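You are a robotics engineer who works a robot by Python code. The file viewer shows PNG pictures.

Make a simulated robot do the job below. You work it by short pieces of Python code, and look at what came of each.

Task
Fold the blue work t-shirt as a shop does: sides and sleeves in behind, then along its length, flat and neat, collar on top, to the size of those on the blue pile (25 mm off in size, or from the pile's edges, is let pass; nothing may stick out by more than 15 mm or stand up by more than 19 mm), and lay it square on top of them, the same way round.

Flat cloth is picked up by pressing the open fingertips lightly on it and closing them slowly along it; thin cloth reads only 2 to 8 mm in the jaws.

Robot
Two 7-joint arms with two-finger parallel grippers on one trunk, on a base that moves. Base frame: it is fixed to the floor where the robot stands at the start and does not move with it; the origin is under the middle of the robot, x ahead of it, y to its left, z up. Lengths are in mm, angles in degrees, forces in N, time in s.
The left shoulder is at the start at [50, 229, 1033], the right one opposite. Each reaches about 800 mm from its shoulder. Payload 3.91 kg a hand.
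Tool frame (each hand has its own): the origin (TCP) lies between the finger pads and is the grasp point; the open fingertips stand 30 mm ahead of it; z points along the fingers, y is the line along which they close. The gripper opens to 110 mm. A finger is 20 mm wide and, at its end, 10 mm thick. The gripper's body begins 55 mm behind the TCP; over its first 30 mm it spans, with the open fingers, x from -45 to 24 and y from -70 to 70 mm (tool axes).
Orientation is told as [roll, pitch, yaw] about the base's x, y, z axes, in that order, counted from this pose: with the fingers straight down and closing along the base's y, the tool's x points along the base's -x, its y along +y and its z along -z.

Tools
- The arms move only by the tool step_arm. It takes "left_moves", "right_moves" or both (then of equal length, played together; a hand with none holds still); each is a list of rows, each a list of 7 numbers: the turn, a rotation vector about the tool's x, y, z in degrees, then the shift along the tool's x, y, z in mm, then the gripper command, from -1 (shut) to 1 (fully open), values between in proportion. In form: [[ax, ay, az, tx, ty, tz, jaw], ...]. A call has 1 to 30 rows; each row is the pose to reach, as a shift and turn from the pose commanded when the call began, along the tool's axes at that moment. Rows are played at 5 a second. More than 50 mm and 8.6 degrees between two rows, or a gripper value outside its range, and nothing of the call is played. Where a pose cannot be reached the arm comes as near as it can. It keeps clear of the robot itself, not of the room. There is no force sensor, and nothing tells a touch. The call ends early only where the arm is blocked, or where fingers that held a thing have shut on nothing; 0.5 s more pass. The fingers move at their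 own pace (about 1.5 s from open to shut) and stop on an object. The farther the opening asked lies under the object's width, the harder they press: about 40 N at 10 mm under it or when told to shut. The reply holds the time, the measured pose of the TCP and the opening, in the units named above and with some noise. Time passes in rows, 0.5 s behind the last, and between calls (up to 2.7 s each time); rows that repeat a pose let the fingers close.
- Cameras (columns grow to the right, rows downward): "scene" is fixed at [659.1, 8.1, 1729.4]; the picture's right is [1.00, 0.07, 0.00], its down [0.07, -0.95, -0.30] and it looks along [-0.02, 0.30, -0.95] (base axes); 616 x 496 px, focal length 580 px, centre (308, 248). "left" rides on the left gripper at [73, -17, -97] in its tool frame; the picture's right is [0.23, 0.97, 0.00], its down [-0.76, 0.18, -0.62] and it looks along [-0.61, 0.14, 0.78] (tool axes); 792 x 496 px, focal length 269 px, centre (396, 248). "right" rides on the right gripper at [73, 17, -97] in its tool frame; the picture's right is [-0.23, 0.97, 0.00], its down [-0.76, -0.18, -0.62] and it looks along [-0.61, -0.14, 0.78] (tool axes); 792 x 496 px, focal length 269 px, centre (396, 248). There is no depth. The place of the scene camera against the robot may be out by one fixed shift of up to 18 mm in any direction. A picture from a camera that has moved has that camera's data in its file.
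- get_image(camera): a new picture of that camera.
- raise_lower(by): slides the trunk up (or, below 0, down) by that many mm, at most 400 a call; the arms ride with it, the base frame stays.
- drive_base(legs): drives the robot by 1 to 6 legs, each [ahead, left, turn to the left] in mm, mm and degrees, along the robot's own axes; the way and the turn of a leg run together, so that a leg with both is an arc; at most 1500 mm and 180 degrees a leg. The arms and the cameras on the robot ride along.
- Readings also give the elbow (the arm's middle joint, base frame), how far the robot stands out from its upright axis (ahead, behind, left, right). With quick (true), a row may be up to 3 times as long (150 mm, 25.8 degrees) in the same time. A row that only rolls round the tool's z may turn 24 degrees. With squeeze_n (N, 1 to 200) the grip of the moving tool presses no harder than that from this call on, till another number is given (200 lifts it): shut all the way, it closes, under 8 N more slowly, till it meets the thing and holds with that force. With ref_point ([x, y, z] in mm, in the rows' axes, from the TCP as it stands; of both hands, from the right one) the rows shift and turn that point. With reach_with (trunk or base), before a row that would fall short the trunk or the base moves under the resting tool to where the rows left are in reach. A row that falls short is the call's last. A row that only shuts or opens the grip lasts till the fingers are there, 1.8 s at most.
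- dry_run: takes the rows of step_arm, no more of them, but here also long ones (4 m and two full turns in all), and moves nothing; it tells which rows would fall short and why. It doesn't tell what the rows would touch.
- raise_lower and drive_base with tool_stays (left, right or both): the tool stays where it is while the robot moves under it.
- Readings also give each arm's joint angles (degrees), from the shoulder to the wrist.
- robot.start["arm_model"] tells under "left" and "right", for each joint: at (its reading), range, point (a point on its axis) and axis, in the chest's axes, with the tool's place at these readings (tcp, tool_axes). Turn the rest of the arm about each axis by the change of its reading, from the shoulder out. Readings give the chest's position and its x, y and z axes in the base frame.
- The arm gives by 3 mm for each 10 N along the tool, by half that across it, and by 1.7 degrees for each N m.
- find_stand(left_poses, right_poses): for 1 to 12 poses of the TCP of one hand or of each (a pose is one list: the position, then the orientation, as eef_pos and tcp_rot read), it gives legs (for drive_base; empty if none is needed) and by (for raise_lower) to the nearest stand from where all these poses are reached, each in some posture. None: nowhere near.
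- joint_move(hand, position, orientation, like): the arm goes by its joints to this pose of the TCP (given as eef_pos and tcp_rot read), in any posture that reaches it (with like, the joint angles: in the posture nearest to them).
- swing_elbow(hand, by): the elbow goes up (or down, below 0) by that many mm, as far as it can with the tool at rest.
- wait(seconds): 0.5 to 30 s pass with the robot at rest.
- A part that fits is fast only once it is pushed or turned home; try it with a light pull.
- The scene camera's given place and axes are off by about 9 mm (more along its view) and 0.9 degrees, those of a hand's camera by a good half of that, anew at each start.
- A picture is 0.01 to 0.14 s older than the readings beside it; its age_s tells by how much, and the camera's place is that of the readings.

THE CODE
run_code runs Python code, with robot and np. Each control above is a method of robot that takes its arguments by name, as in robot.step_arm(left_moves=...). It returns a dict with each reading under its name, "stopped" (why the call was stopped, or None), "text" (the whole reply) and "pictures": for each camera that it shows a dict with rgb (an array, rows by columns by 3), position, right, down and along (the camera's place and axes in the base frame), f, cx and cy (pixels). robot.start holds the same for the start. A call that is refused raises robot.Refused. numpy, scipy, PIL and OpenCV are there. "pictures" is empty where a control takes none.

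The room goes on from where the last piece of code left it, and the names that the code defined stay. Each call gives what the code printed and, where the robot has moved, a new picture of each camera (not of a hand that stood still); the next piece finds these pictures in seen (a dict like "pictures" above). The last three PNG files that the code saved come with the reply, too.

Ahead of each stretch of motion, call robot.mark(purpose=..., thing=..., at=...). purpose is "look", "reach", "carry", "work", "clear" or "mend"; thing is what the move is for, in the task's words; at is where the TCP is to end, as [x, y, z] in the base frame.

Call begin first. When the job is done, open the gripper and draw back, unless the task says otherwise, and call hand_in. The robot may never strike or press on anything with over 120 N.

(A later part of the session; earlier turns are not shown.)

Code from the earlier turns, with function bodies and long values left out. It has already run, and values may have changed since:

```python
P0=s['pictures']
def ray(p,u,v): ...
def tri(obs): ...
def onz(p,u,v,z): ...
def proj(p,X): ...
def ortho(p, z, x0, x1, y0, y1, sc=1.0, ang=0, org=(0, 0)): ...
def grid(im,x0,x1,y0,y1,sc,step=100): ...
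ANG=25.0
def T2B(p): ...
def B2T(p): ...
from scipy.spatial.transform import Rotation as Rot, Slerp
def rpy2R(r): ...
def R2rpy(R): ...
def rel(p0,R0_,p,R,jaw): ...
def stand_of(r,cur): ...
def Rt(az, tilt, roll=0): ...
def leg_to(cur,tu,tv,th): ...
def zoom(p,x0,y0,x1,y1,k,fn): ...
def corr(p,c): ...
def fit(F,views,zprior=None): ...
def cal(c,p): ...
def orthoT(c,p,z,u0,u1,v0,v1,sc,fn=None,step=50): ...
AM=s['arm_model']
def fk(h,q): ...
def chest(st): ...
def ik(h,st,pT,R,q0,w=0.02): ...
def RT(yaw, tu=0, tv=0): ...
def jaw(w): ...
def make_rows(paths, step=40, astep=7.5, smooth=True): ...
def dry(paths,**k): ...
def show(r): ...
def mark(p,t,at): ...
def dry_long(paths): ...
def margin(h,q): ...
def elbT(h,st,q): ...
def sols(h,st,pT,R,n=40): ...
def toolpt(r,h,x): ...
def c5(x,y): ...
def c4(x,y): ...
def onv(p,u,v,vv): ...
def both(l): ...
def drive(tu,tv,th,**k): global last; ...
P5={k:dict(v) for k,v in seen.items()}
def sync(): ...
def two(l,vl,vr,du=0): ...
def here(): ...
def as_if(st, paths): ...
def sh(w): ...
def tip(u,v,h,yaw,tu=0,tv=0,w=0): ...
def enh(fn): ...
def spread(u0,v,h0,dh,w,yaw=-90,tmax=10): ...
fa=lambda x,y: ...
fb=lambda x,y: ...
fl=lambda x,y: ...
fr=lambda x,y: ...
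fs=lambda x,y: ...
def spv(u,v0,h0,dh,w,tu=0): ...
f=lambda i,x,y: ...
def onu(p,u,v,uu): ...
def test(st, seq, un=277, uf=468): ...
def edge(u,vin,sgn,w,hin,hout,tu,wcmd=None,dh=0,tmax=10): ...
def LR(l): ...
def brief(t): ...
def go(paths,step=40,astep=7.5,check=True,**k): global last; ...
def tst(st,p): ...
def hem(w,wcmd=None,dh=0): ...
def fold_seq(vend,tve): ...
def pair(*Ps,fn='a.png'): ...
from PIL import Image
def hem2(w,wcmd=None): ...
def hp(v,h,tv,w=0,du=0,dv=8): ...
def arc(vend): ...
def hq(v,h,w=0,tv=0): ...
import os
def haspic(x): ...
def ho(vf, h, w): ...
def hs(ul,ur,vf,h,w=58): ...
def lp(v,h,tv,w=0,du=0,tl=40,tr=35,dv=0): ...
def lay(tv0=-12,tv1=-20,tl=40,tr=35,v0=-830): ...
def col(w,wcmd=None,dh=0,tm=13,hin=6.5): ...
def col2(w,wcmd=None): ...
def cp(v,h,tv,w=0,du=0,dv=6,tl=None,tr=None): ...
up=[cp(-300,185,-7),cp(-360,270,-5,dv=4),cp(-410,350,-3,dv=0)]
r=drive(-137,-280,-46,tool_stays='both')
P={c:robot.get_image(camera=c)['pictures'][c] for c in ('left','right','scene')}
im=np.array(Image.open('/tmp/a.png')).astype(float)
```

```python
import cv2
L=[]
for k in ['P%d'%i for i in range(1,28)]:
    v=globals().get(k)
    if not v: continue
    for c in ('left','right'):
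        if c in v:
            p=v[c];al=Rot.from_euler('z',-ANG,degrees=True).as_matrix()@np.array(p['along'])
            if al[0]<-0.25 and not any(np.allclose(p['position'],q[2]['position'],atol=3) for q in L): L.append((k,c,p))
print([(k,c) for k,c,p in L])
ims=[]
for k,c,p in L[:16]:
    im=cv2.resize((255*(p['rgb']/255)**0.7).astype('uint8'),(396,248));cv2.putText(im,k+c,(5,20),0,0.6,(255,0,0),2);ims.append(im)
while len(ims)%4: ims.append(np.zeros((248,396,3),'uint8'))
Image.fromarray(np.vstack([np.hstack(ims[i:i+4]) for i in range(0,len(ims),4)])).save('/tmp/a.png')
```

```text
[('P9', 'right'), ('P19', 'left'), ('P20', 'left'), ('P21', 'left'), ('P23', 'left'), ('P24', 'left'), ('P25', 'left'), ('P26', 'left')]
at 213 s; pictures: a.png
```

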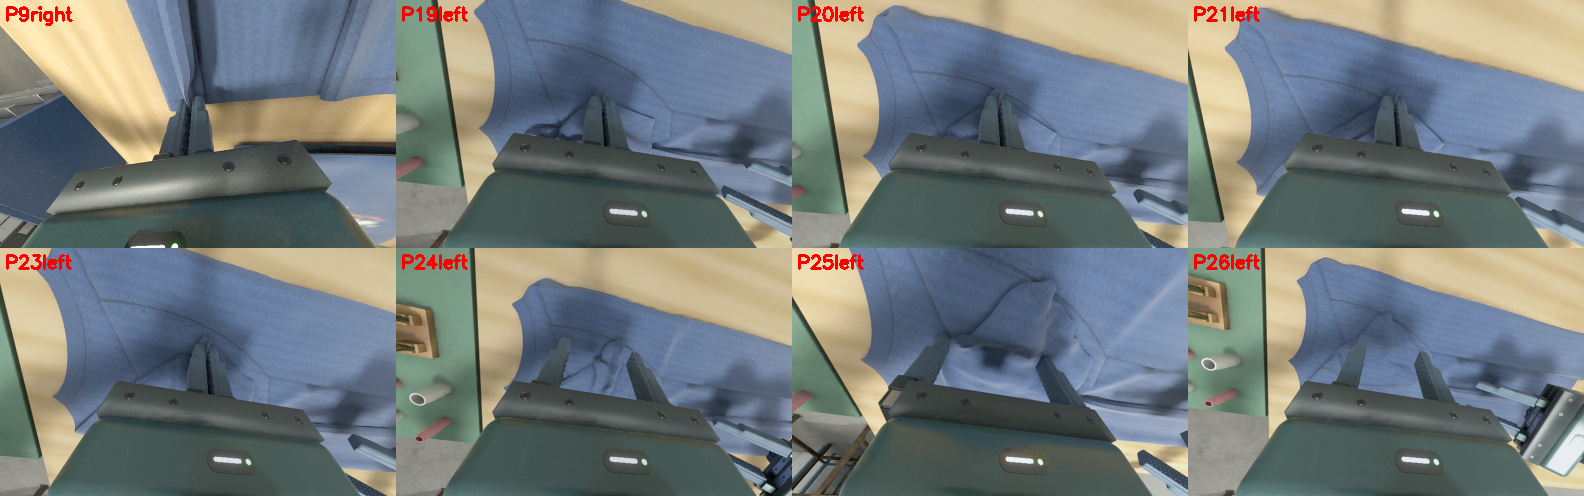

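```python
L=[]
for k in ['P%d'%i for i in range(1,19)]:
    v=globals().get(k)
    if not v: continue
    for c in ('left','right'):
        if c in v:
            p=v[c]
            if B2T(p['position'])[0]<260 and not any(np.allclose(p['position'],q[2]['position'],atol=3) for q in L): L.append((k,c,p))
print([(k,c) for k,c,p in L])
ims=[]
for k,c,p in L[:16]:
    im=cv2.resize((255*(p['rgb']/255)**0.7).astype('uint8'),(396,248));cv2.putText(im,k+c,(5,20),0,0.6,(255,0,0),2);ims.append(im)
while len(ims)%4: ims.append(np.zeros((248,396,3),'uint8'))
Image.fromarray(np.vstack([np.hstack(ims[i:i+4]) for i in range(0,len(ims),4)])).save('/tmp/a.png')
print(len(os.listdir('pics')),sorted(os.listdir('pics'))[:12])
```

```text
[('P1', 'left'), ('P1', 'right'), ('P2', 'left'), ('P2', 'right'), ('P3', 'left'), ('P3', 'right'), ('P4', 'left'), ('P4', 'right'), ('P5', 'left'), ('P5', 'right'), ('P8', 'left'), ('P8', 'right'), ('P13', 'left'), ('P17', 'left')]
592 ['000_left.json', '000_left.png', '000_right.json', '000_right.png', '000_scene.json', '000_scene.png', '001_left.json', '001_left.png', '001_right.json', '001_right.png', '001_scene.json', '001_scene.png']
at 213 s; pictures: a.png
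```

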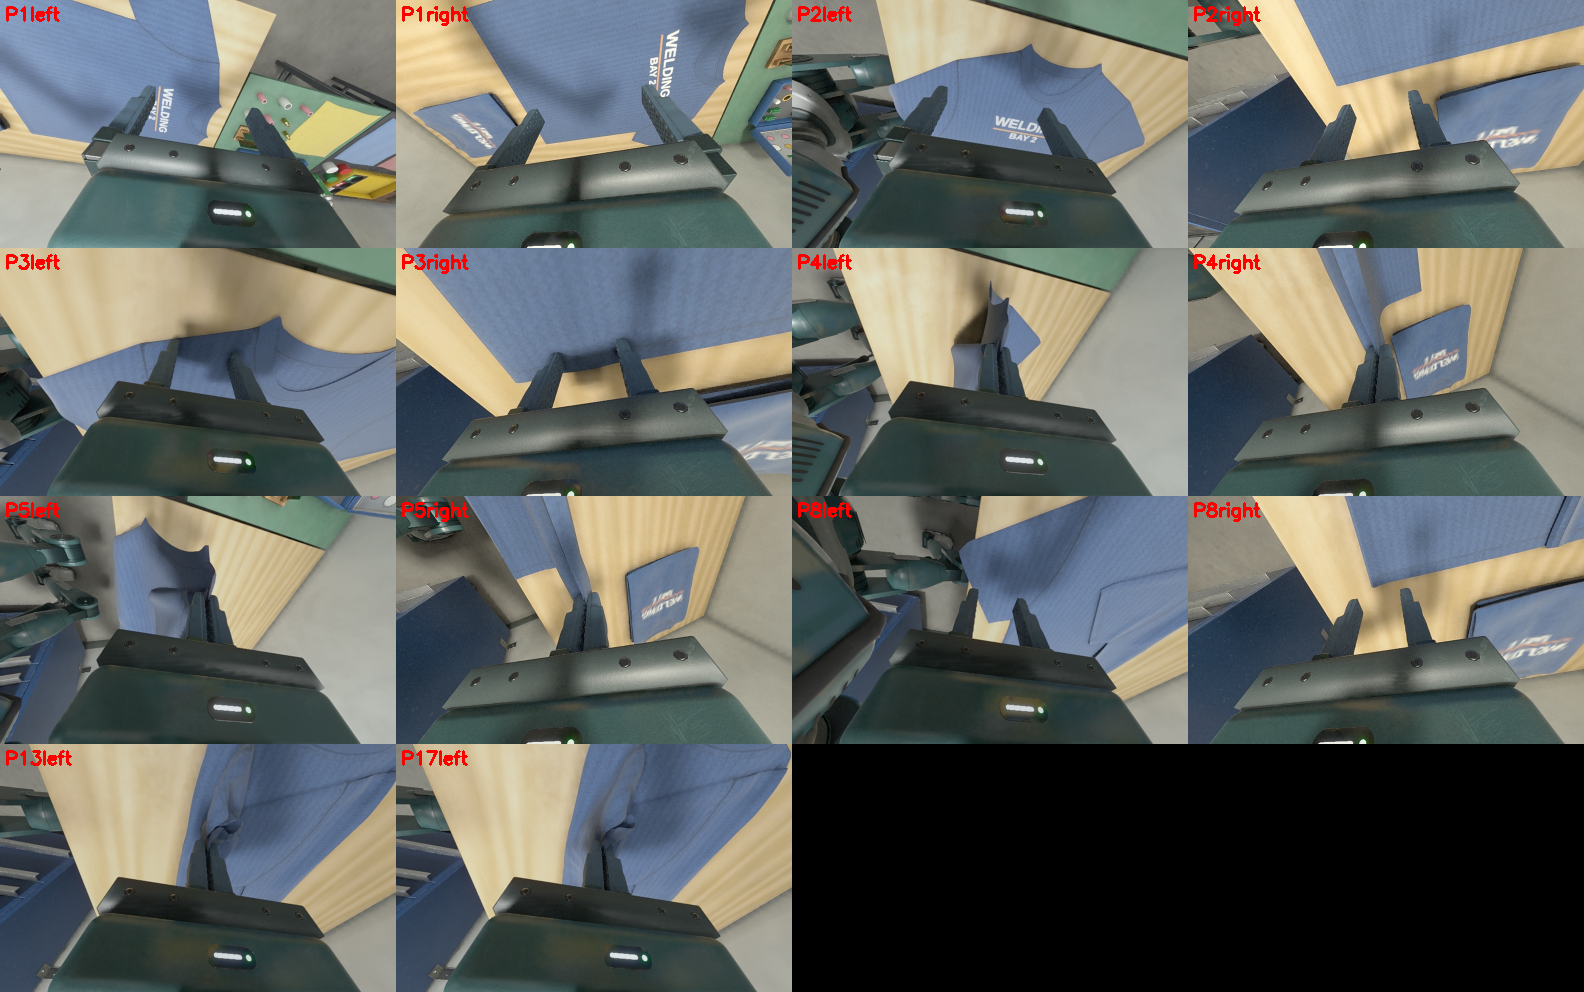

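```python
def vstand(u,th,yc=245):
    a=np.radians(-th); return -760+(yc+(-377-u)*np.sin(a))/np.cos(a)
for u in (-140,-160,-185):
    for th in (-36,-42,-48,-54):
        v=vstand(u,th,240)
        t1=tst((u,v,th,1033),LR([lp(-960,178,-14),lp(-1078,55,-28,tl=45)]))
        t2=tst((u,v,th,1033),LR([lp(-830,305,-2,tl=42)]))
        print(u,th,round(v),'| end:',t1[:90],'| start:',t2[:90])
```

```text
-140 -36 -636 | end: left: row 2 (row 2: the arm is stretched; short by 20.0 mm and 2.0 degrees | start: every row is in reach
-140 -42 -650 | end: every row is in reach | start: every row is in reach
-140 -48 -665 | end: every row is in reach | start: every row is in reach
-140 -54 -678 | end: every row is in reach | start: right: row 1 (row 1: the arm would meet the robot's body; short by 27.0 mm and 3.0 degrees
-160 -36 -621 | end: left: row 2 (row 2: joint 4 at its end; short by 96.0 mm and 8.0 degrees | start: every row is in reach
-160 -42 -632 | end: every row is in reach | start: every row is in reach
-160 -48 -642 | end: every row is in reach | start: every row is in reach
-160 -54 -650 | end: every row is in reach | start: right: row 1 (row 1: the arm would meet the robot's body; short by 34.0 mm and 4.0 degrees
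-185 -36 -603 | end: left: row 1, 2 (row 1: joint 4 at its end; short by 34.0 mm and 2.0 degrees | start: every row is in reach
-185 -42 -610 | end: left: row 2 (row 2: joint 4 at its end; short by 96.0 mm and 8.0 degrees | start: every row is in reach
-185 -48 -615 | end: left: row 2 (row 2: the arm is stretched; short by 7.0 mm and 1.0 degrees | start: right: row 1 (row 1: joint 2 at its end; short by 8.0 mm and 1.0 degrees
-185 -54 -616 | end: every row is in reach | start: right: row 1 (row 1: the arm would meet the robot's body; short by 47.0 mm and 6.0 degrees
at 213 s; pictures: scene
```

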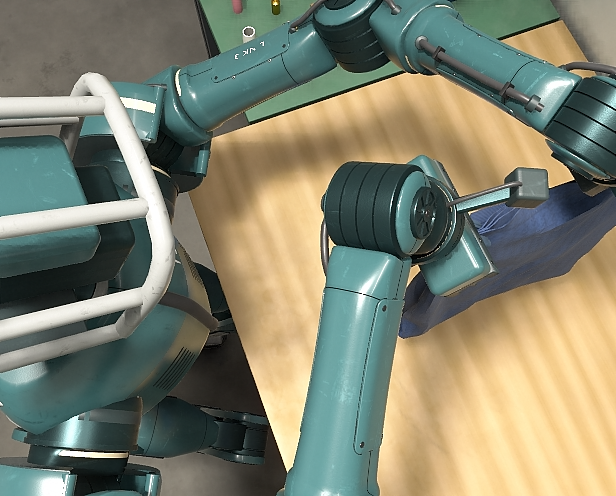

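```python
print(tst((-172,-270,-47,1033),LR([cp(-407,350,-3,dv=0)])))
mark('carry','blue work t-shirt: to the blue pile',cp(-410,350,-3)[0][0])
r=drive(-172,-270,-47,tool_stays='both'); sync()
print(here())
```

```text
every row is in reach
left T [ 473.4 -402.  1176.1] err [1.3 3.  0.1] rot [3.4, 39.7, -153.6] w 5.2 q [119.5, 45.7, -79.8, 79.0, 63.9, -111.2, -113.7] elb [ 319.3 -149.3 1150.1]
right T [ 278.7 -404.6 1176.9] err [ 1.4  2.1 -0.4] rot [3.6, 35.4, -153.2] w 7.2 q [128.7, -17.8, -76.1, 54.8, -81.4, 82.3, 33.1] elb [ -65.9 -547.  1219.1]
t 215.9 stopped None base [-168.8 -273.4  -21.7] chest [-169.3 -270.1 1033.9] [570.0, 300.0, 500.0, 300.0]
(np.float64(-169.29205221912358), np.float64(-270.0562553532829), -46.7, np.float64(1033.9))
at 216 s; pictures: scene
```

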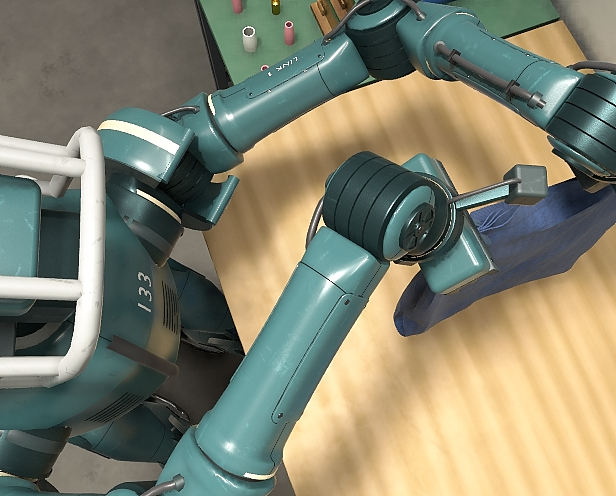

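```python
mark('carry','blue work t-shirt: to the blue pile',cp(-772,350,-3,du=9)[0][0])
r=drive(-161,-642,-47); sync()
print(here())
P={c:robot.get_image(camera=c)['pictures'][c] for c in ('left','right','scene')}
Q2=P
orthoT('left',P['left'],832,260,620,-1200,-740,2,'/tmp/a.png')
orthoT('right',P['right'],832,260,620,-1200,-740,2,'/tmp/b.png')
```

```text
t: 222.1
left_eef_pos: [1099.4, 78.8, 1176.2]
left_tcp_rot: [3.4, 39.7, -153.7]
left_width: 5.2
left_joint angles: [119.5, 45.7, -79.8, 79.0, 63.9, -111.2, -113.7]
left_elbow: [853.1, 243.0, 1149.7]
right_eef_pos: [924.4, -5.4, 1176.5]
right_tcp_rot: [3.6, 35.4, -153.3]
right_width: 7.2
right_joint angles: [128.7, -17.8, -76.2, 54.8, -81.4, 82.3, 33.1]
right_elbow: [672.0, -279.9, 1217.9]
trunk travel left (down, up): [-254.0, 249.0]
robot x, y, heading: [460.0, -75.7, -21.6]
stands out: [570.0, 300.0, 500.0, 300.0]
chest position: [460.9, -71.4, 1033.9]
chest axes: [[0.9299, -0.3679, -0.0001], [0.3679, 0.9299, -0.0001], [0.0001, 0.0, 1.0]]
stopped in leg 1: the robot was blocked; the commanded pose is now the measured one
left T [ 479.5 -634.9 1176.2] err [ 2.5 -2.7  0.1] rot [3.4, 39.7, -153.7] w 5.2 q [119.5, 45.7, -79.8, 79.0, 63.9, -111.2, -113.7] elb [ 325.7 -382.  1149.7]
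right T [ 285.3 -637.3 1176.5] err [ 2.9 -2.1 -0.4] rot [3.6, 35.4, -153.3] w 7.2 q [128.7, -17.8, -76.2, 54.8, -81.4, 82.3, 33.1] elb [ -59.5 -779.4 1217.9]
t 222.1 stopped stopped in leg 1: the robot was blocked; the commanded pose is now the measured one base [-165.3 -504.7  -21.6] chest [-162.7 -501.2 1033.9] [570.0, 300.0, 500.0, 300.0]
(np.float64(-162.66312940522556), np.float64(-501.21558867626896), -46.6, np.float64(1033.9))
at 222 s; pictures: scene, right, left, a.png, b.png
```

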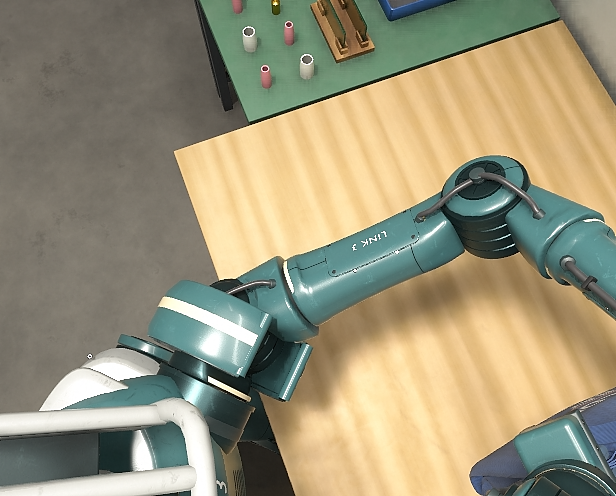

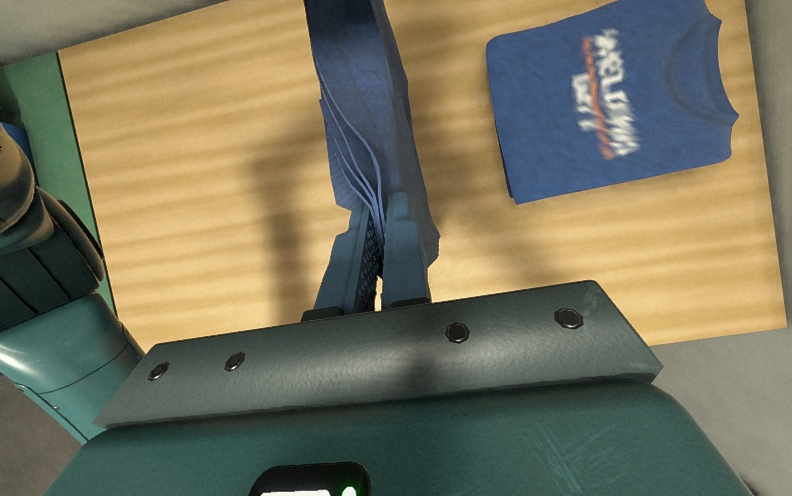

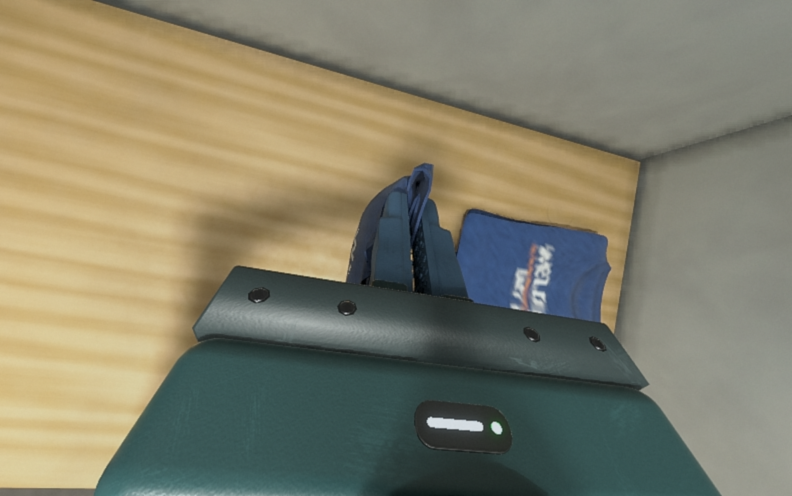

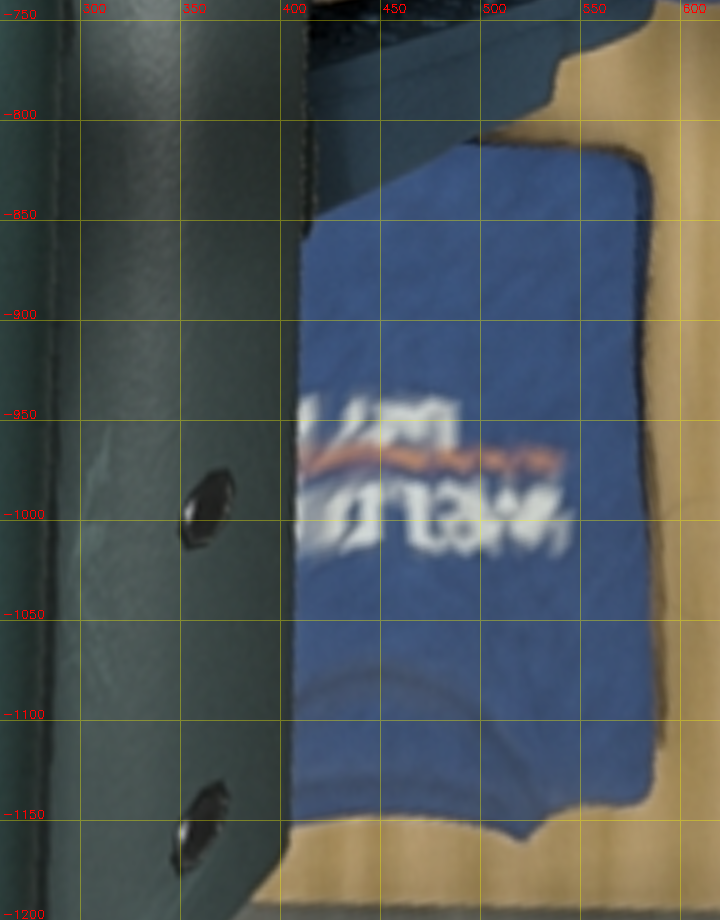

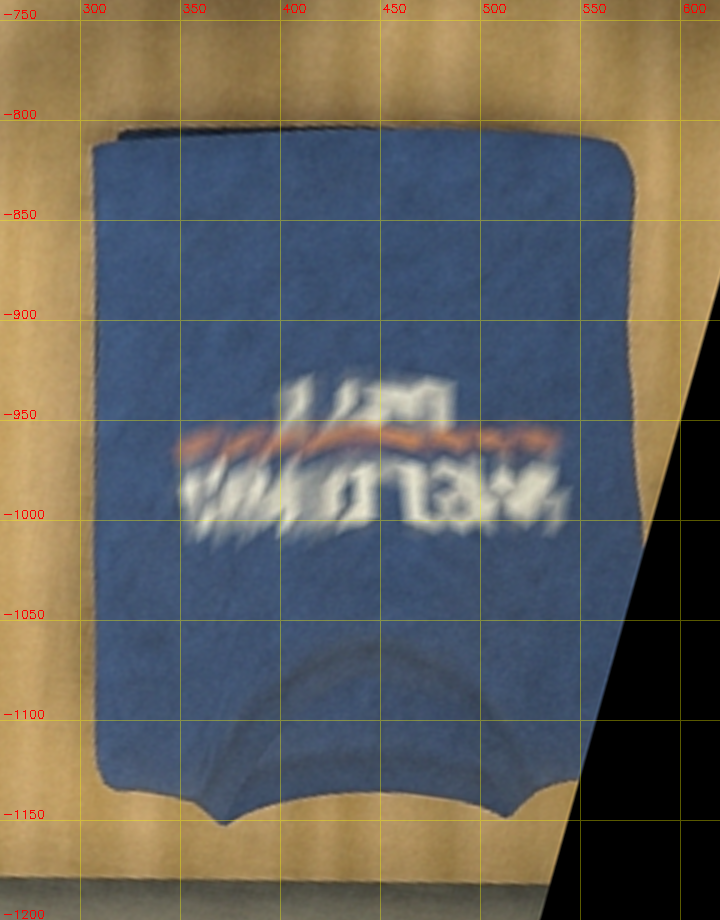

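```python
import json,glob
fs=sorted(glob.glob('pics/*_scene.png'))
for f in fs[-8:]:
    print(f,open(f[:-3]+'json').read()[:260])
print(AM['right'])
```

```text
pics/355_scene.png {"position": [659.1, 8.1, 1729.4], "right": [0.9976, 0.0691, 0.0], "down": [0.066, -0.9521, -0.2985], "along": [-0.0206, 0.2978, -0.9544], "f": 580.2, "cx": 308.0, "cy": 248.0, "age_s": 0.097}
pics/356_scene.png {"position": [659.1, 8.1, 1729.4], "right": [0.9976, 0.0691, 0.0], "down": [0.066, -0.9521, -0.2985], "along": [-0.0206, 0.2978, -0.9544], "f": 580.2, "cx": 308.0, "cy": 248.0, "age_s": 0.1}
pics/358_scene.png {"position": [659.1, 8.1, 1729.4], "right": [0.9976, 0.0691, 0.0], "down": [0.066, -0.9521, -0.2985], "along": [-0.0206, 0.2978, -0.9544], "f": 580.2, "cx": 308.0, "cy": 248.0, "age_s": 0.108}
pics/361_scene.png {"position": [659.1, 8.1, 1729.4], "right": [0.9976, 0.0691, 0.0], "down": [0.066, -0.9521, -0.2985], "along": [-0.0206, 0.2978, -0.9544], "f": 580.2, "cx": 308.0, "cy": 248.0, "age_s": 0.108}
pics/386_scene.png {"position": [659.1, 8.1, 1729.4], "right": [0.9976, 0.0691, 0.0], "down": [0.066, -0.9521, -0.2985], "along": [-0.0206, 0.2978, -0.9544], "f": 580.2, "cx": 308.0, "cy": 248.0, "age_s": 0.108}
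pics/389_scene.png {"position": [659.1, 8.1, 1729.4], "right": [0.9976, 0.0691, 0.0], "down": [0.066, -0.9521, -0.2985], "along": [-0.0206, 0.2978, -0.9544], "f": 580.2, "cx": 308.0, "cy": 248.0, "age_s": 0.123}
pics/393_scene.png {"position": [659.1, 8.1, 1729.4], "right": [0.9976, 0.0691, 0.0], "down": [0.066, -0.9521, -0.2985], "along": [-0.0206, 0.2978, -0.9544], "f": 580.2, "cx": 308.0, "cy": 248.0, "age_s": 0.095}
pics/394_scene.png {"position": [659.1, 8.1, 1729.4], "right": [0.9976, 0.0691, 0.0], "down": [0.066, -0.9521, -0.2985], "along": [-0.0206, 0.2978, -0.9544], "f": 580.2, "cx": 308.0, "cy": 248.0, "age_s": 0.095}
{'at': [142.95, 9.37, -119.57, 66.43, -36.28, 98.35, -133.2], 'range': [[-66.0, 170.0], [-23.0, 147.0], [-147.0, 147.0], [2.0, 144.0], [-164.0, 164.0], [-115.0, 115.0], [-172.0, 172.0]], 'point': [[50.0, -164.6, 0.0], [50.0, -229.0, 0.0], [105.3, -244.1, 73.2], [243.9, -262.3, 240.4], [315.9, -202.9, 270.3], [454.0, -55.8, 300.1], [453.9, -55.6, 245.1]], 'axis': [[0.0, -1.0, 0.0], [0.7981, 0.0, -0.6025], [0.5945, -0.1629, 0.7874], [-0.6457, 0.4869, 0.5882], [0.677, 0.7214, 0.146], [-0.7296, 0.6839, 0.0035], [-0.0021, 0.0029, -1.0]], 'slides': [False, False, False, False, False, False, False], 'tcp': [453.6, -55.2, 110.1], 'tool_axes': [[-1.0, -0.0009, 0.0021], [-0.0009, 1.0, 0.0029], [-0.0021, 0.0029, -1.0]]}
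at 222 s; pictures: none, as the robot has not moved
```

```python
def gam(im,g=0.6): return (255*(im/255)**g).astype('uint8')
def crop(im,x0,y0,x1,y1,k):
    o=cv2.resize(gam(im)[y0:y1,x0:x1],None,fx=k,fy=k,interpolation=cv2.INTER_CUBIC)
    for x in range((x0//20+1)*20,x1,20):
        cv2.line(o,(int((x-x0+.5)*k),0),(int((x-x0+.5)*k),8),(255,0,0),1);cv2.putText(o,str(x),(int((x-x0)*k)-10,20),0,0.35,(255,0,0),1)
    for y in range((y0//20+1)*20,y1,20):
        cv2.line(o,(0,int((y-y0+.5)*k)),(8,int((y-y0+.5)*k)),(255,0,0),1);cv2.putText(o,str(y),(9,int((y-y0)*k)+4),0,0.35,(255,0,0),1)
    return o
S213=np.array(Image.open('pics/386_scene.png').convert('RGB'));S216=np.array(Image.open('pics/389_scene.png').convert('RGB'));S222=Q2['scene']['rgb']
Image.fromarray(np.hstack([crop(S213,100,230,300,496,4),crop(S216,60,230,260,496,4)])).save('/tmp/a.png')
Image.fromarray(crop(S222,30,240,340,496,4)).save('/tmp/b.png')
Image.fromarray(gam(P5['left']['rgb'])[:,:400]).resize((1000,1240)).save('/tmp/c.png')
```

```text
at 222 s; pictures: a.png, b.png, c.png
```

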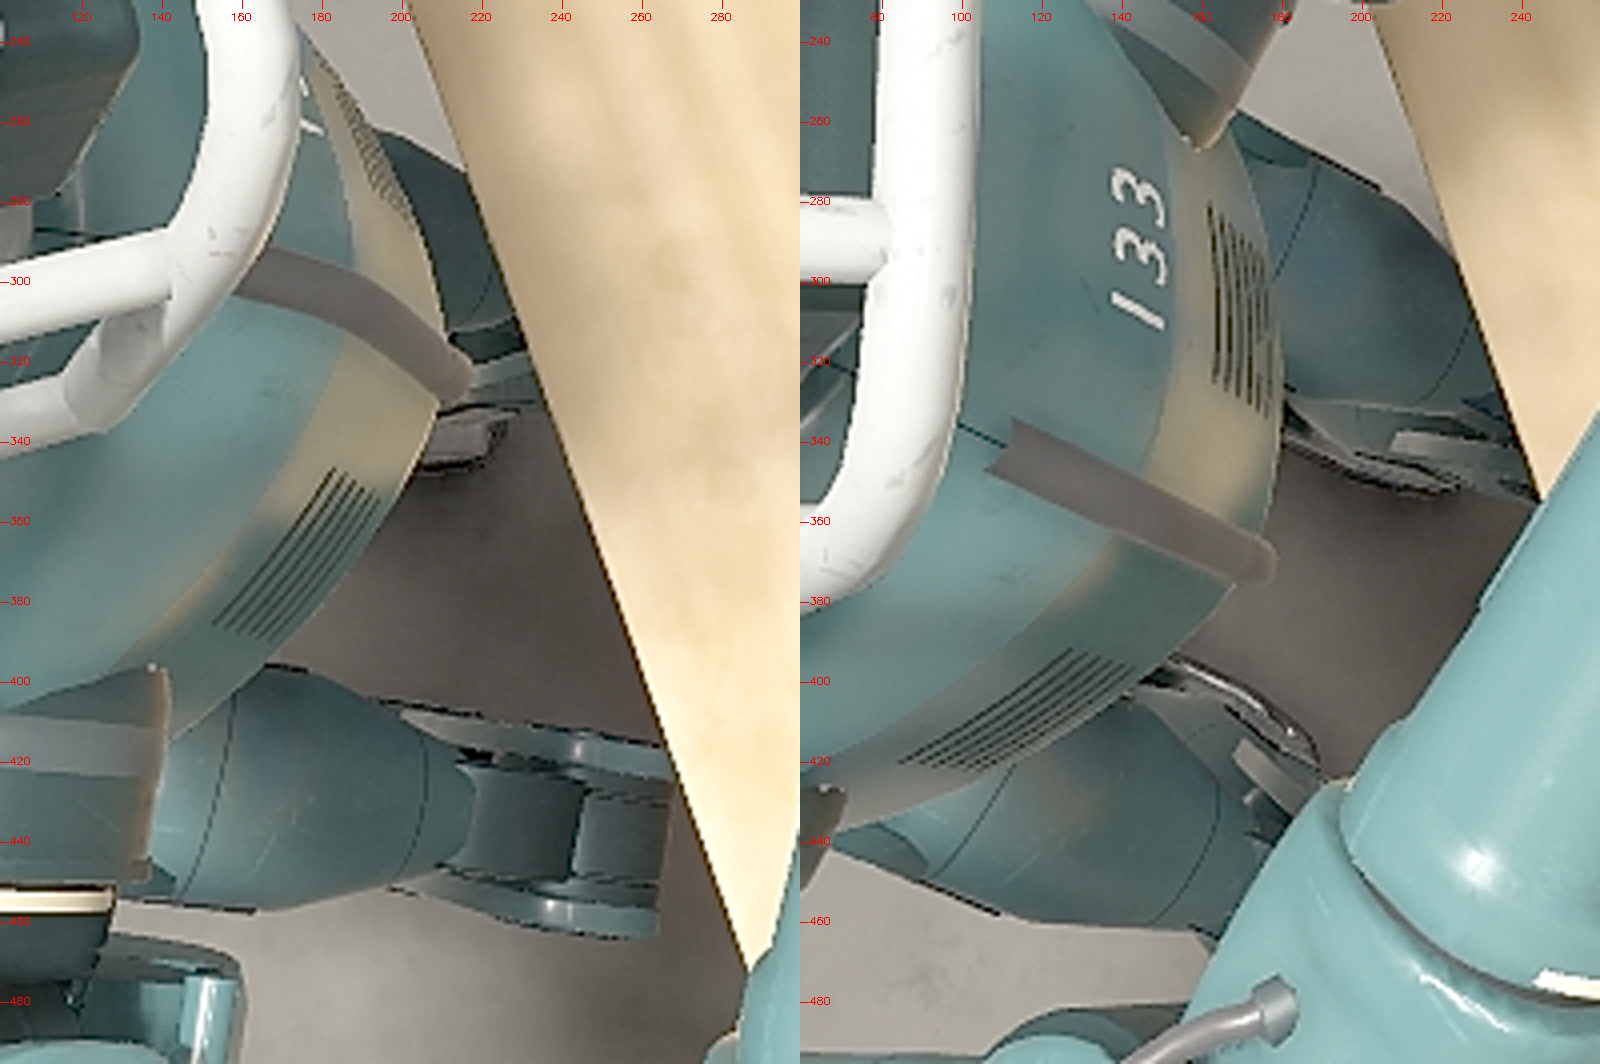

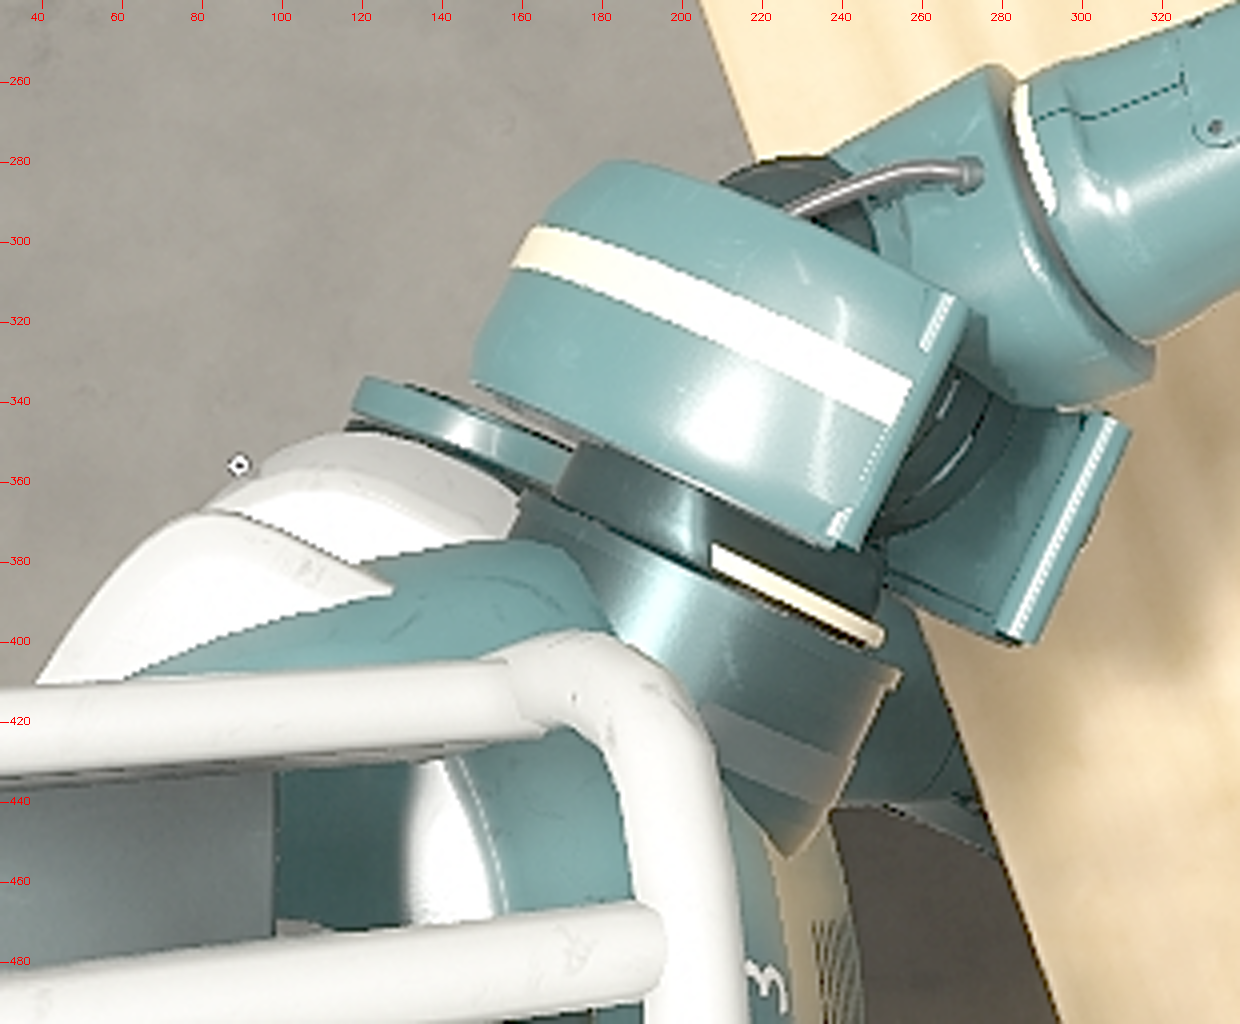

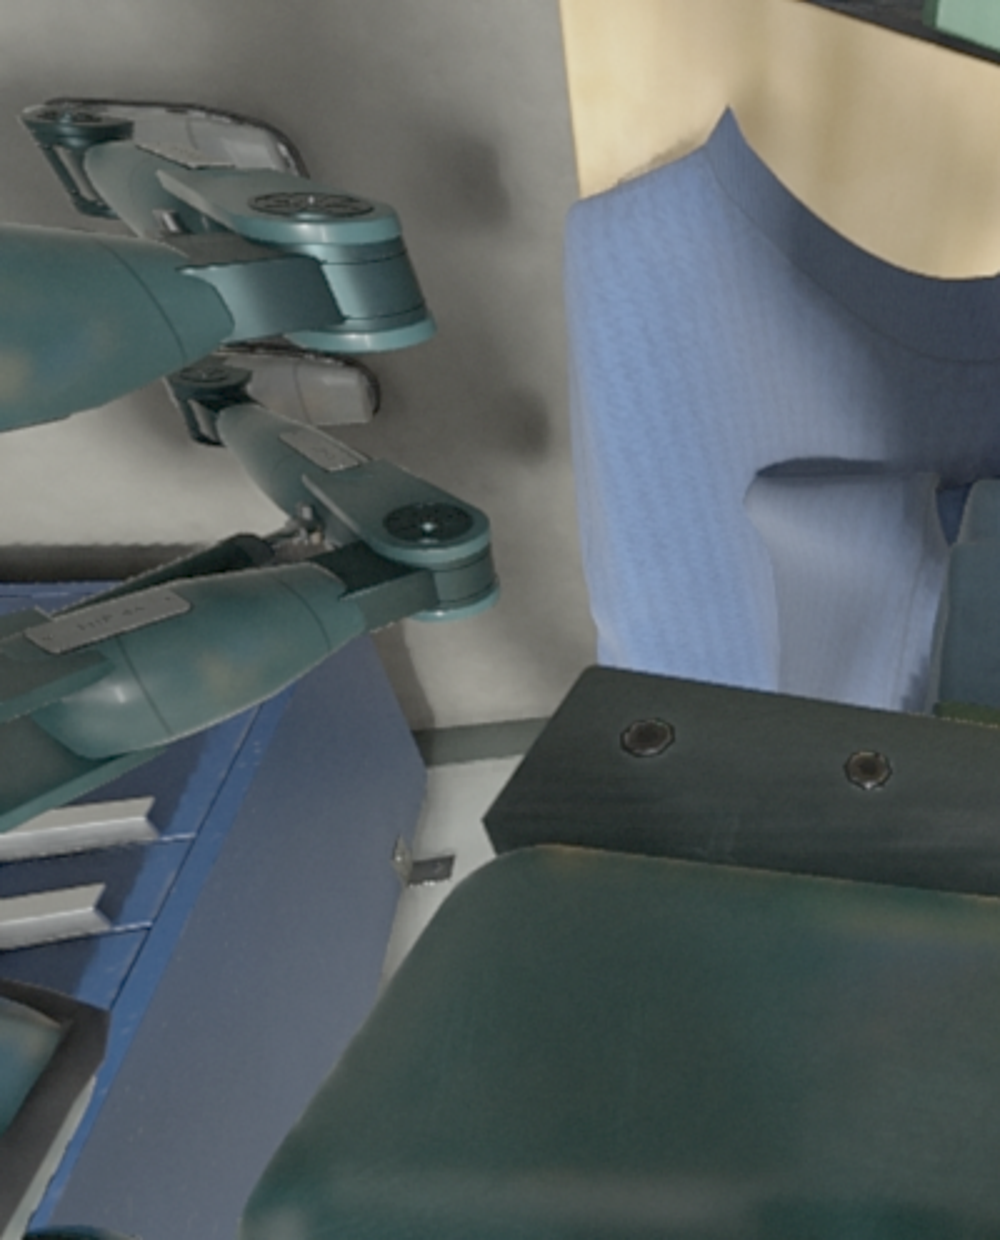

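```python
sc=cal('scene',Q2['scene'])
def inbody(p,st):
    c,R=chest(st);q=dict(p);c=np.array([c[0],c[1],0])
    q['position']=R.T@(np.array(p['position'])-c)
    for k in('right','down','along'): q[k]=R.T@np.array(p[k])
    return q
b213=inbody(sc,(-137.4,-277.1,-26.8,1033));b216=inbody(sc,(-169.3,-270.1,-46.7,1033));b222=inbody(sc,(-162.7,-501.2,-46.6,1033));b194=inbody(sc,(-138.6,-275.7,-9.5,1033))
for nm,ob in (('R thigh low seam',[(b213,206,432),(b216,163,442)]),('R thigh up seam',[(b213,154,428),(b216,104,436)]),('strip tip',[(b213,217,323),(b216,178,371)]),
  ('L thigh low seam end',[(b216,214,330),(b222,258,439)]),('vent',[(b213,183,347),(b216,128,392)])):
    x,e=tri(ob);print(nm,x.round(0),e)
Image.fromarray(crop(S216,60,80,280,260,5)).save('/tmp/a.png')
Image.fromarray(crop(P0['right']['rgb'],0,0,330,320,3)).save('/tmp/b.png')
Image.fromarray(crop(P5['right']['rgb'],0,100,330,496,3)).save('/tmp/c.png')
```

```text
R thigh low seam [  83. -144.  431.] [0.5, 0.5]
R thigh up seam [  50. -140.  726.] [2.5, 2.5]
strip tip [165.   0. 961.] [0.3, 0.3]
L thigh low seam end [ 92. 102. 530.] [1.5, 1.5]
vent [ 143.  -43. 1037.] [0.6, 0.6]
at 222 s; pictures: a.png, b.png, c.png
```

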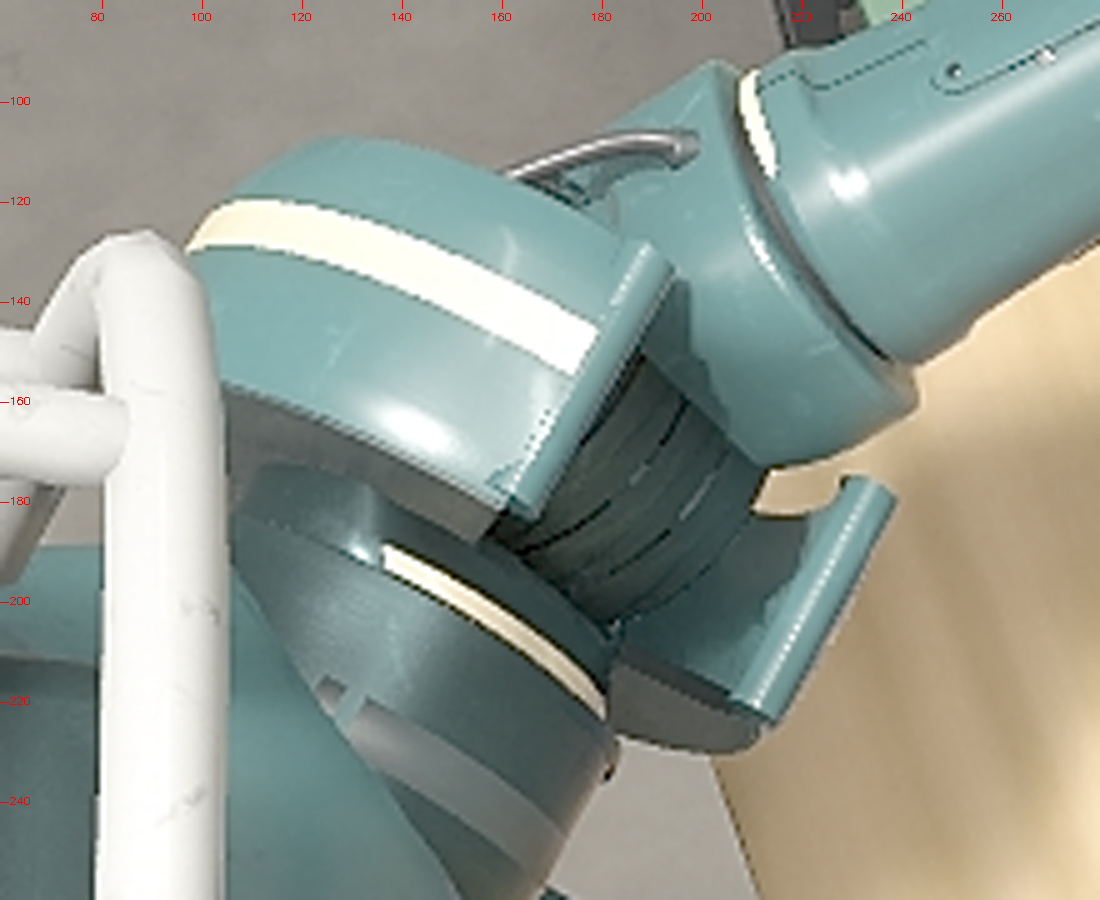

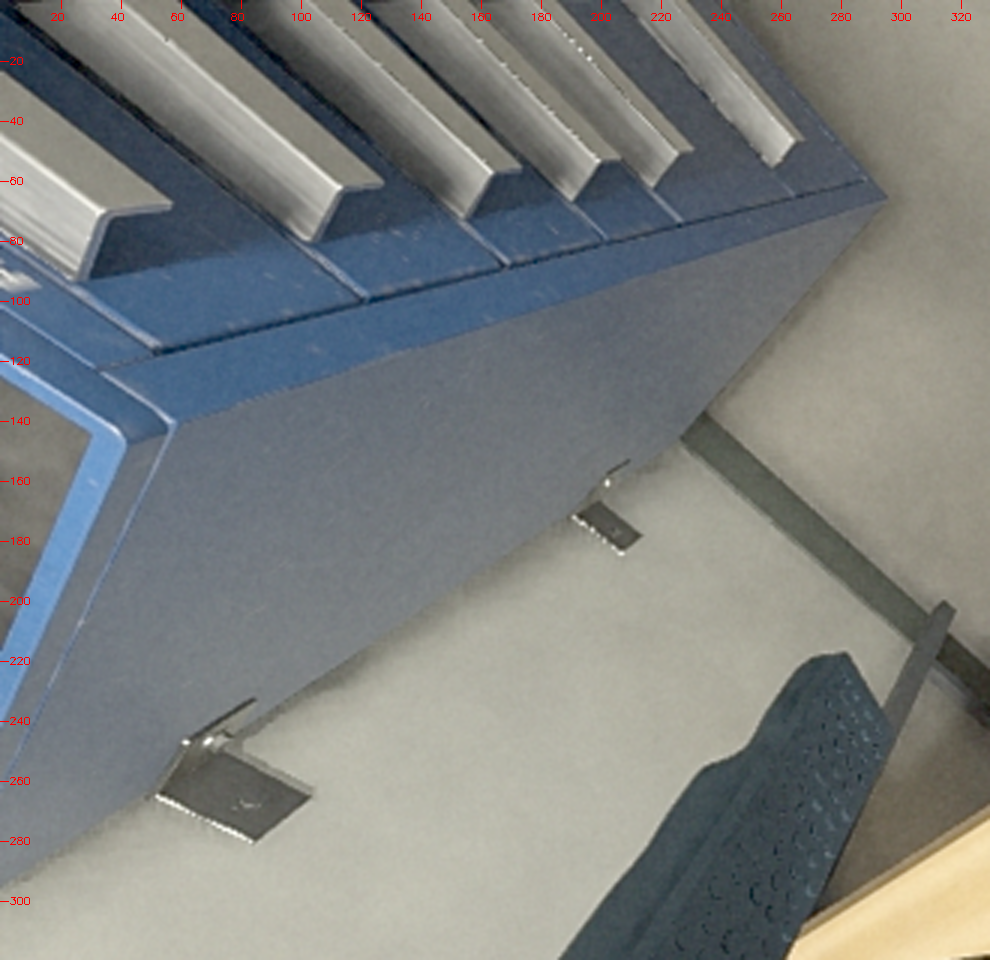

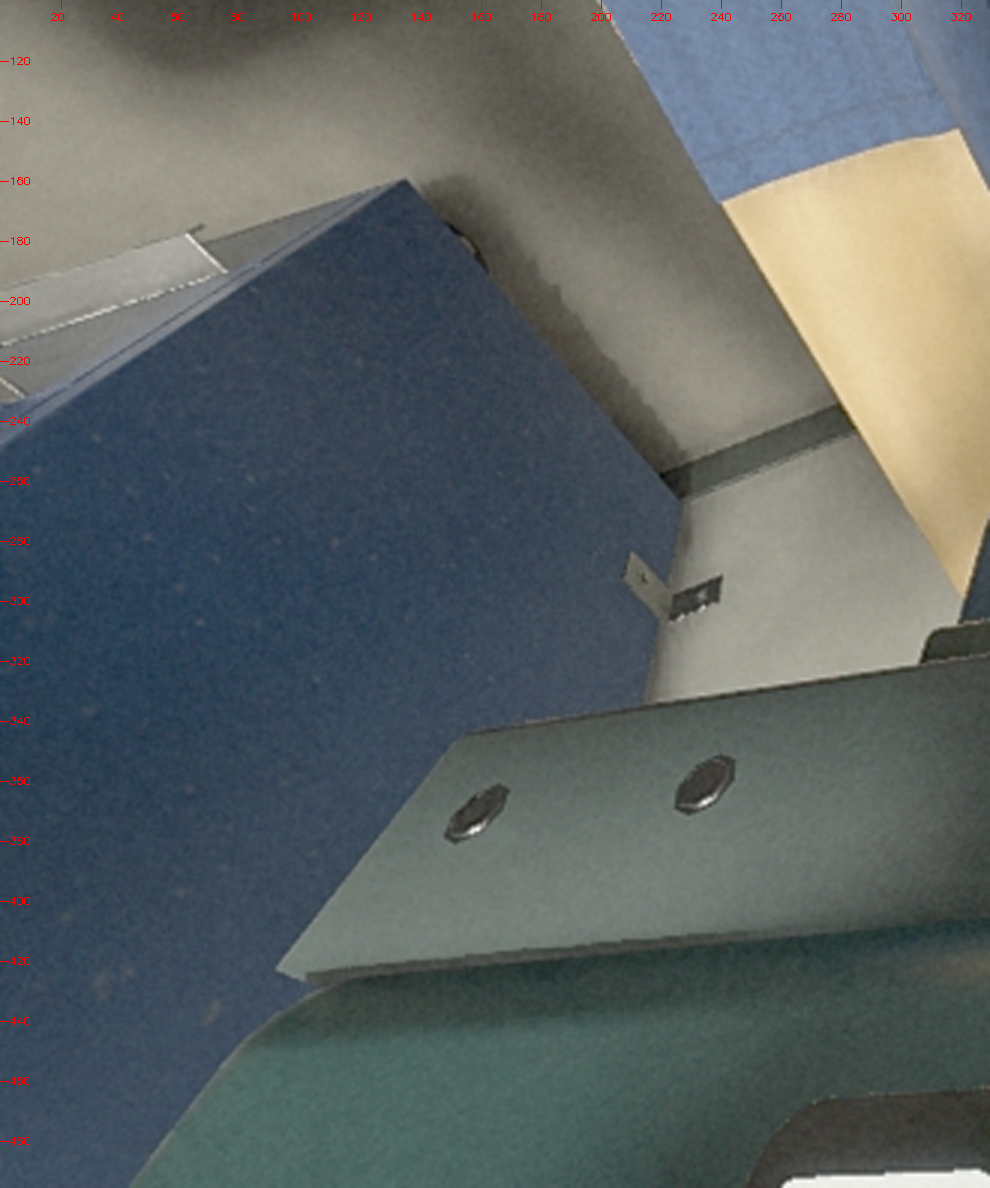

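```python
r0=cal('right',P0['right']);r5=cal('right',P5['right']);l0=cal('left',P0['left']);l5=cal('left',P5['left'])
x,e=tri([(r0,295,66),(r5,135,160),(l0,193,21)]);print('floor corner',B2T(x).round(0),e)
print('floor by z=0',B2T(onz(r0,295,66,0)).round(0),B2T(onz(r5,135,160,0)).round(0),B2T(onz(l0,193,21,0)).round(0))
x,e=tri([(r0,103,265),(r0,103,265)]) if 0 else (None,None)
def onuT(p,a,b,u):
    o,d=ray(p,a,b);oT=B2T(o);dT=B2T(o+d)-oT;return (oT+dT*(u-oT[0])/dT[0]).round(0)
def onvT(p,a,b,v):
    o,d=ray(p,a,b);oT=B2T(o);dT=B2T(o+d)-oT;return (oT+dT*(v-oT[1])/dT[1]).round(0)
for u in (-360,-377,-390): print('top corner',onuT(r0,41,147,u),'rim low',onuT(r0,57,142,u),'rim back',onuT(r0,0,232,u))
for v in (-725,-735): print('handle end',onvT(r0,35,71,v),onvT(r0,56,68,v))
for nm,ob in (('yoke low cheek a',[(b216,238,179),(b222,312,347)]),('yoke low cheek b',[(b216,214,224),(b222,288,400)]),('yoke up cheek a',[(b216,194,133),(b222,272,318)]),('yoke up cheek b',[(b216,166,183),(b222,243,377)])):
    x,e=tri(ob);print(nm,x.round(0),e)
print(B2T(l5['position']))
```

```text
floor corner [-373. -760.  118.] [1.7, 3.2, 2.3]
floor by z=0 [-389. -797.    0.] [-423. -770.    0.] [-392. -827.    0.]
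top corner [-360. -742.  984.] rim low [-360. -742.  969.] rim back [-360. -888.  991.]
top corner [-377. -779.  954.] rim low [-377. -779.  937.] rim back [-377. -942.  961.]
top corner [-390. -807.  931.] rim low [-390. -807.  913.] rim back [-390. -984.  939.]
handle end [-415. -725.  927.] [-416. -725.  905.]
handle end [-422. -735.  916.] [-423. -735.  894.]
yoke low cheek a [ 137.  243. 1032.] [0.6, 0.6]
yoke low cheek b [ 137.  177. 1029.] [0.9, 0.9]
yoke up cheek a [  92.  242. 1117.] [0.2, 0.2]
yoke up cheek b [  90.  177. 1111.] [0.4, 0.4]
[  50.7  -16.1 1161. ]
at 222 s; pictures: none, as the robot has not moved
```

```python
res=[]
for f in sorted(glob.glob('pics/*_right.json')+glob.glob('pics/*_left.json')):
    p=json.load(open(f))
    if 'position' not in p: continue
    cnt=0
    for q in ((-385,-775,965),(-420,-800,965),(-450,-850,965),(-400,-900,965),(-420,-800,1030),(-450,-850,1030),(-400,-900,1030),(-500,-800,965)):
        d=T2B(q)-np.array(p['position']);z=d@np.array(p['along'])
        if z<50: continue
        a=p['cx']+p['f']*(d@np.array(p['right']))/z;b=p['cy']+p['f']*(d@np.array(p['down']))/z
        if 0<a<792 and 0<b<496 and not (b>270 and 100<a<700): cnt+=1
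    if cnt: res.append((cnt,f,B2T(p['position']).round(0)))
print(sorted(res,key=lambda x:-x[0])[:15])
```

```text
[(6, 'pics/140_left.json', array([275., -55., 935.])), (6, 'pics/142_left.json', array([275., -55., 935.])), (1, 'pics/000_right.json', array([-221., -438., 1241.])), (1, 'pics/001_right.json', array([-221., -438., 1241.])), (1, 'pics/006_right.json', array([-221., -438., 1241.])), (1, 'pics/028_right.json', array([-221., -438., 1241.])), (1, 'pics/045_left.json', array([ 221.,  -27., 1084.]))]
at 222 s; pictures: none, as the robot has not moved
```

```python
im=np.array(Image.open('pics/140_left.png').convert('RGB'));p=json.load(open('pics/140_left.json'))
for k in('position','right','down','along'):p[k]=np.array(p[k])
pc=cal('left',dict(p,rgb=im))
print([proj(pc,T2B(q)).round(0) for q in ((-375,-762,962),(-375,-1200,962),(-600,-762,962))])
Image.fromarray(cv2.resize(gam(im,0.75),None,fx=1.8,fy=1.8,interpolation=cv2.INTER_CUBIC)).save('/tmp/a.png')
for z in (1098,):
  for st in ((-160,-642,-47),(-150,-655,-46),(-140,-665,-46)):
    print(st,z,'end:',tst((*st,z),LR([lp(-800,325,-2,du=-20),lp(-860,278,-6),lp(-960,178,-14),lp(-1078,55,-26,tl=43)]))[:120])
```

```text
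[array([ 31., 311.]), array([161., 322.]), array([-101.,  294.])]
(-160, -642, -47) 1098 end: every row is in reach
(-150, -655, -46) 1098 end: every row is in reach
(-140, -665, -46) 1098 end: every row is in reach
at 222 s; pictures: scene, a.png
```

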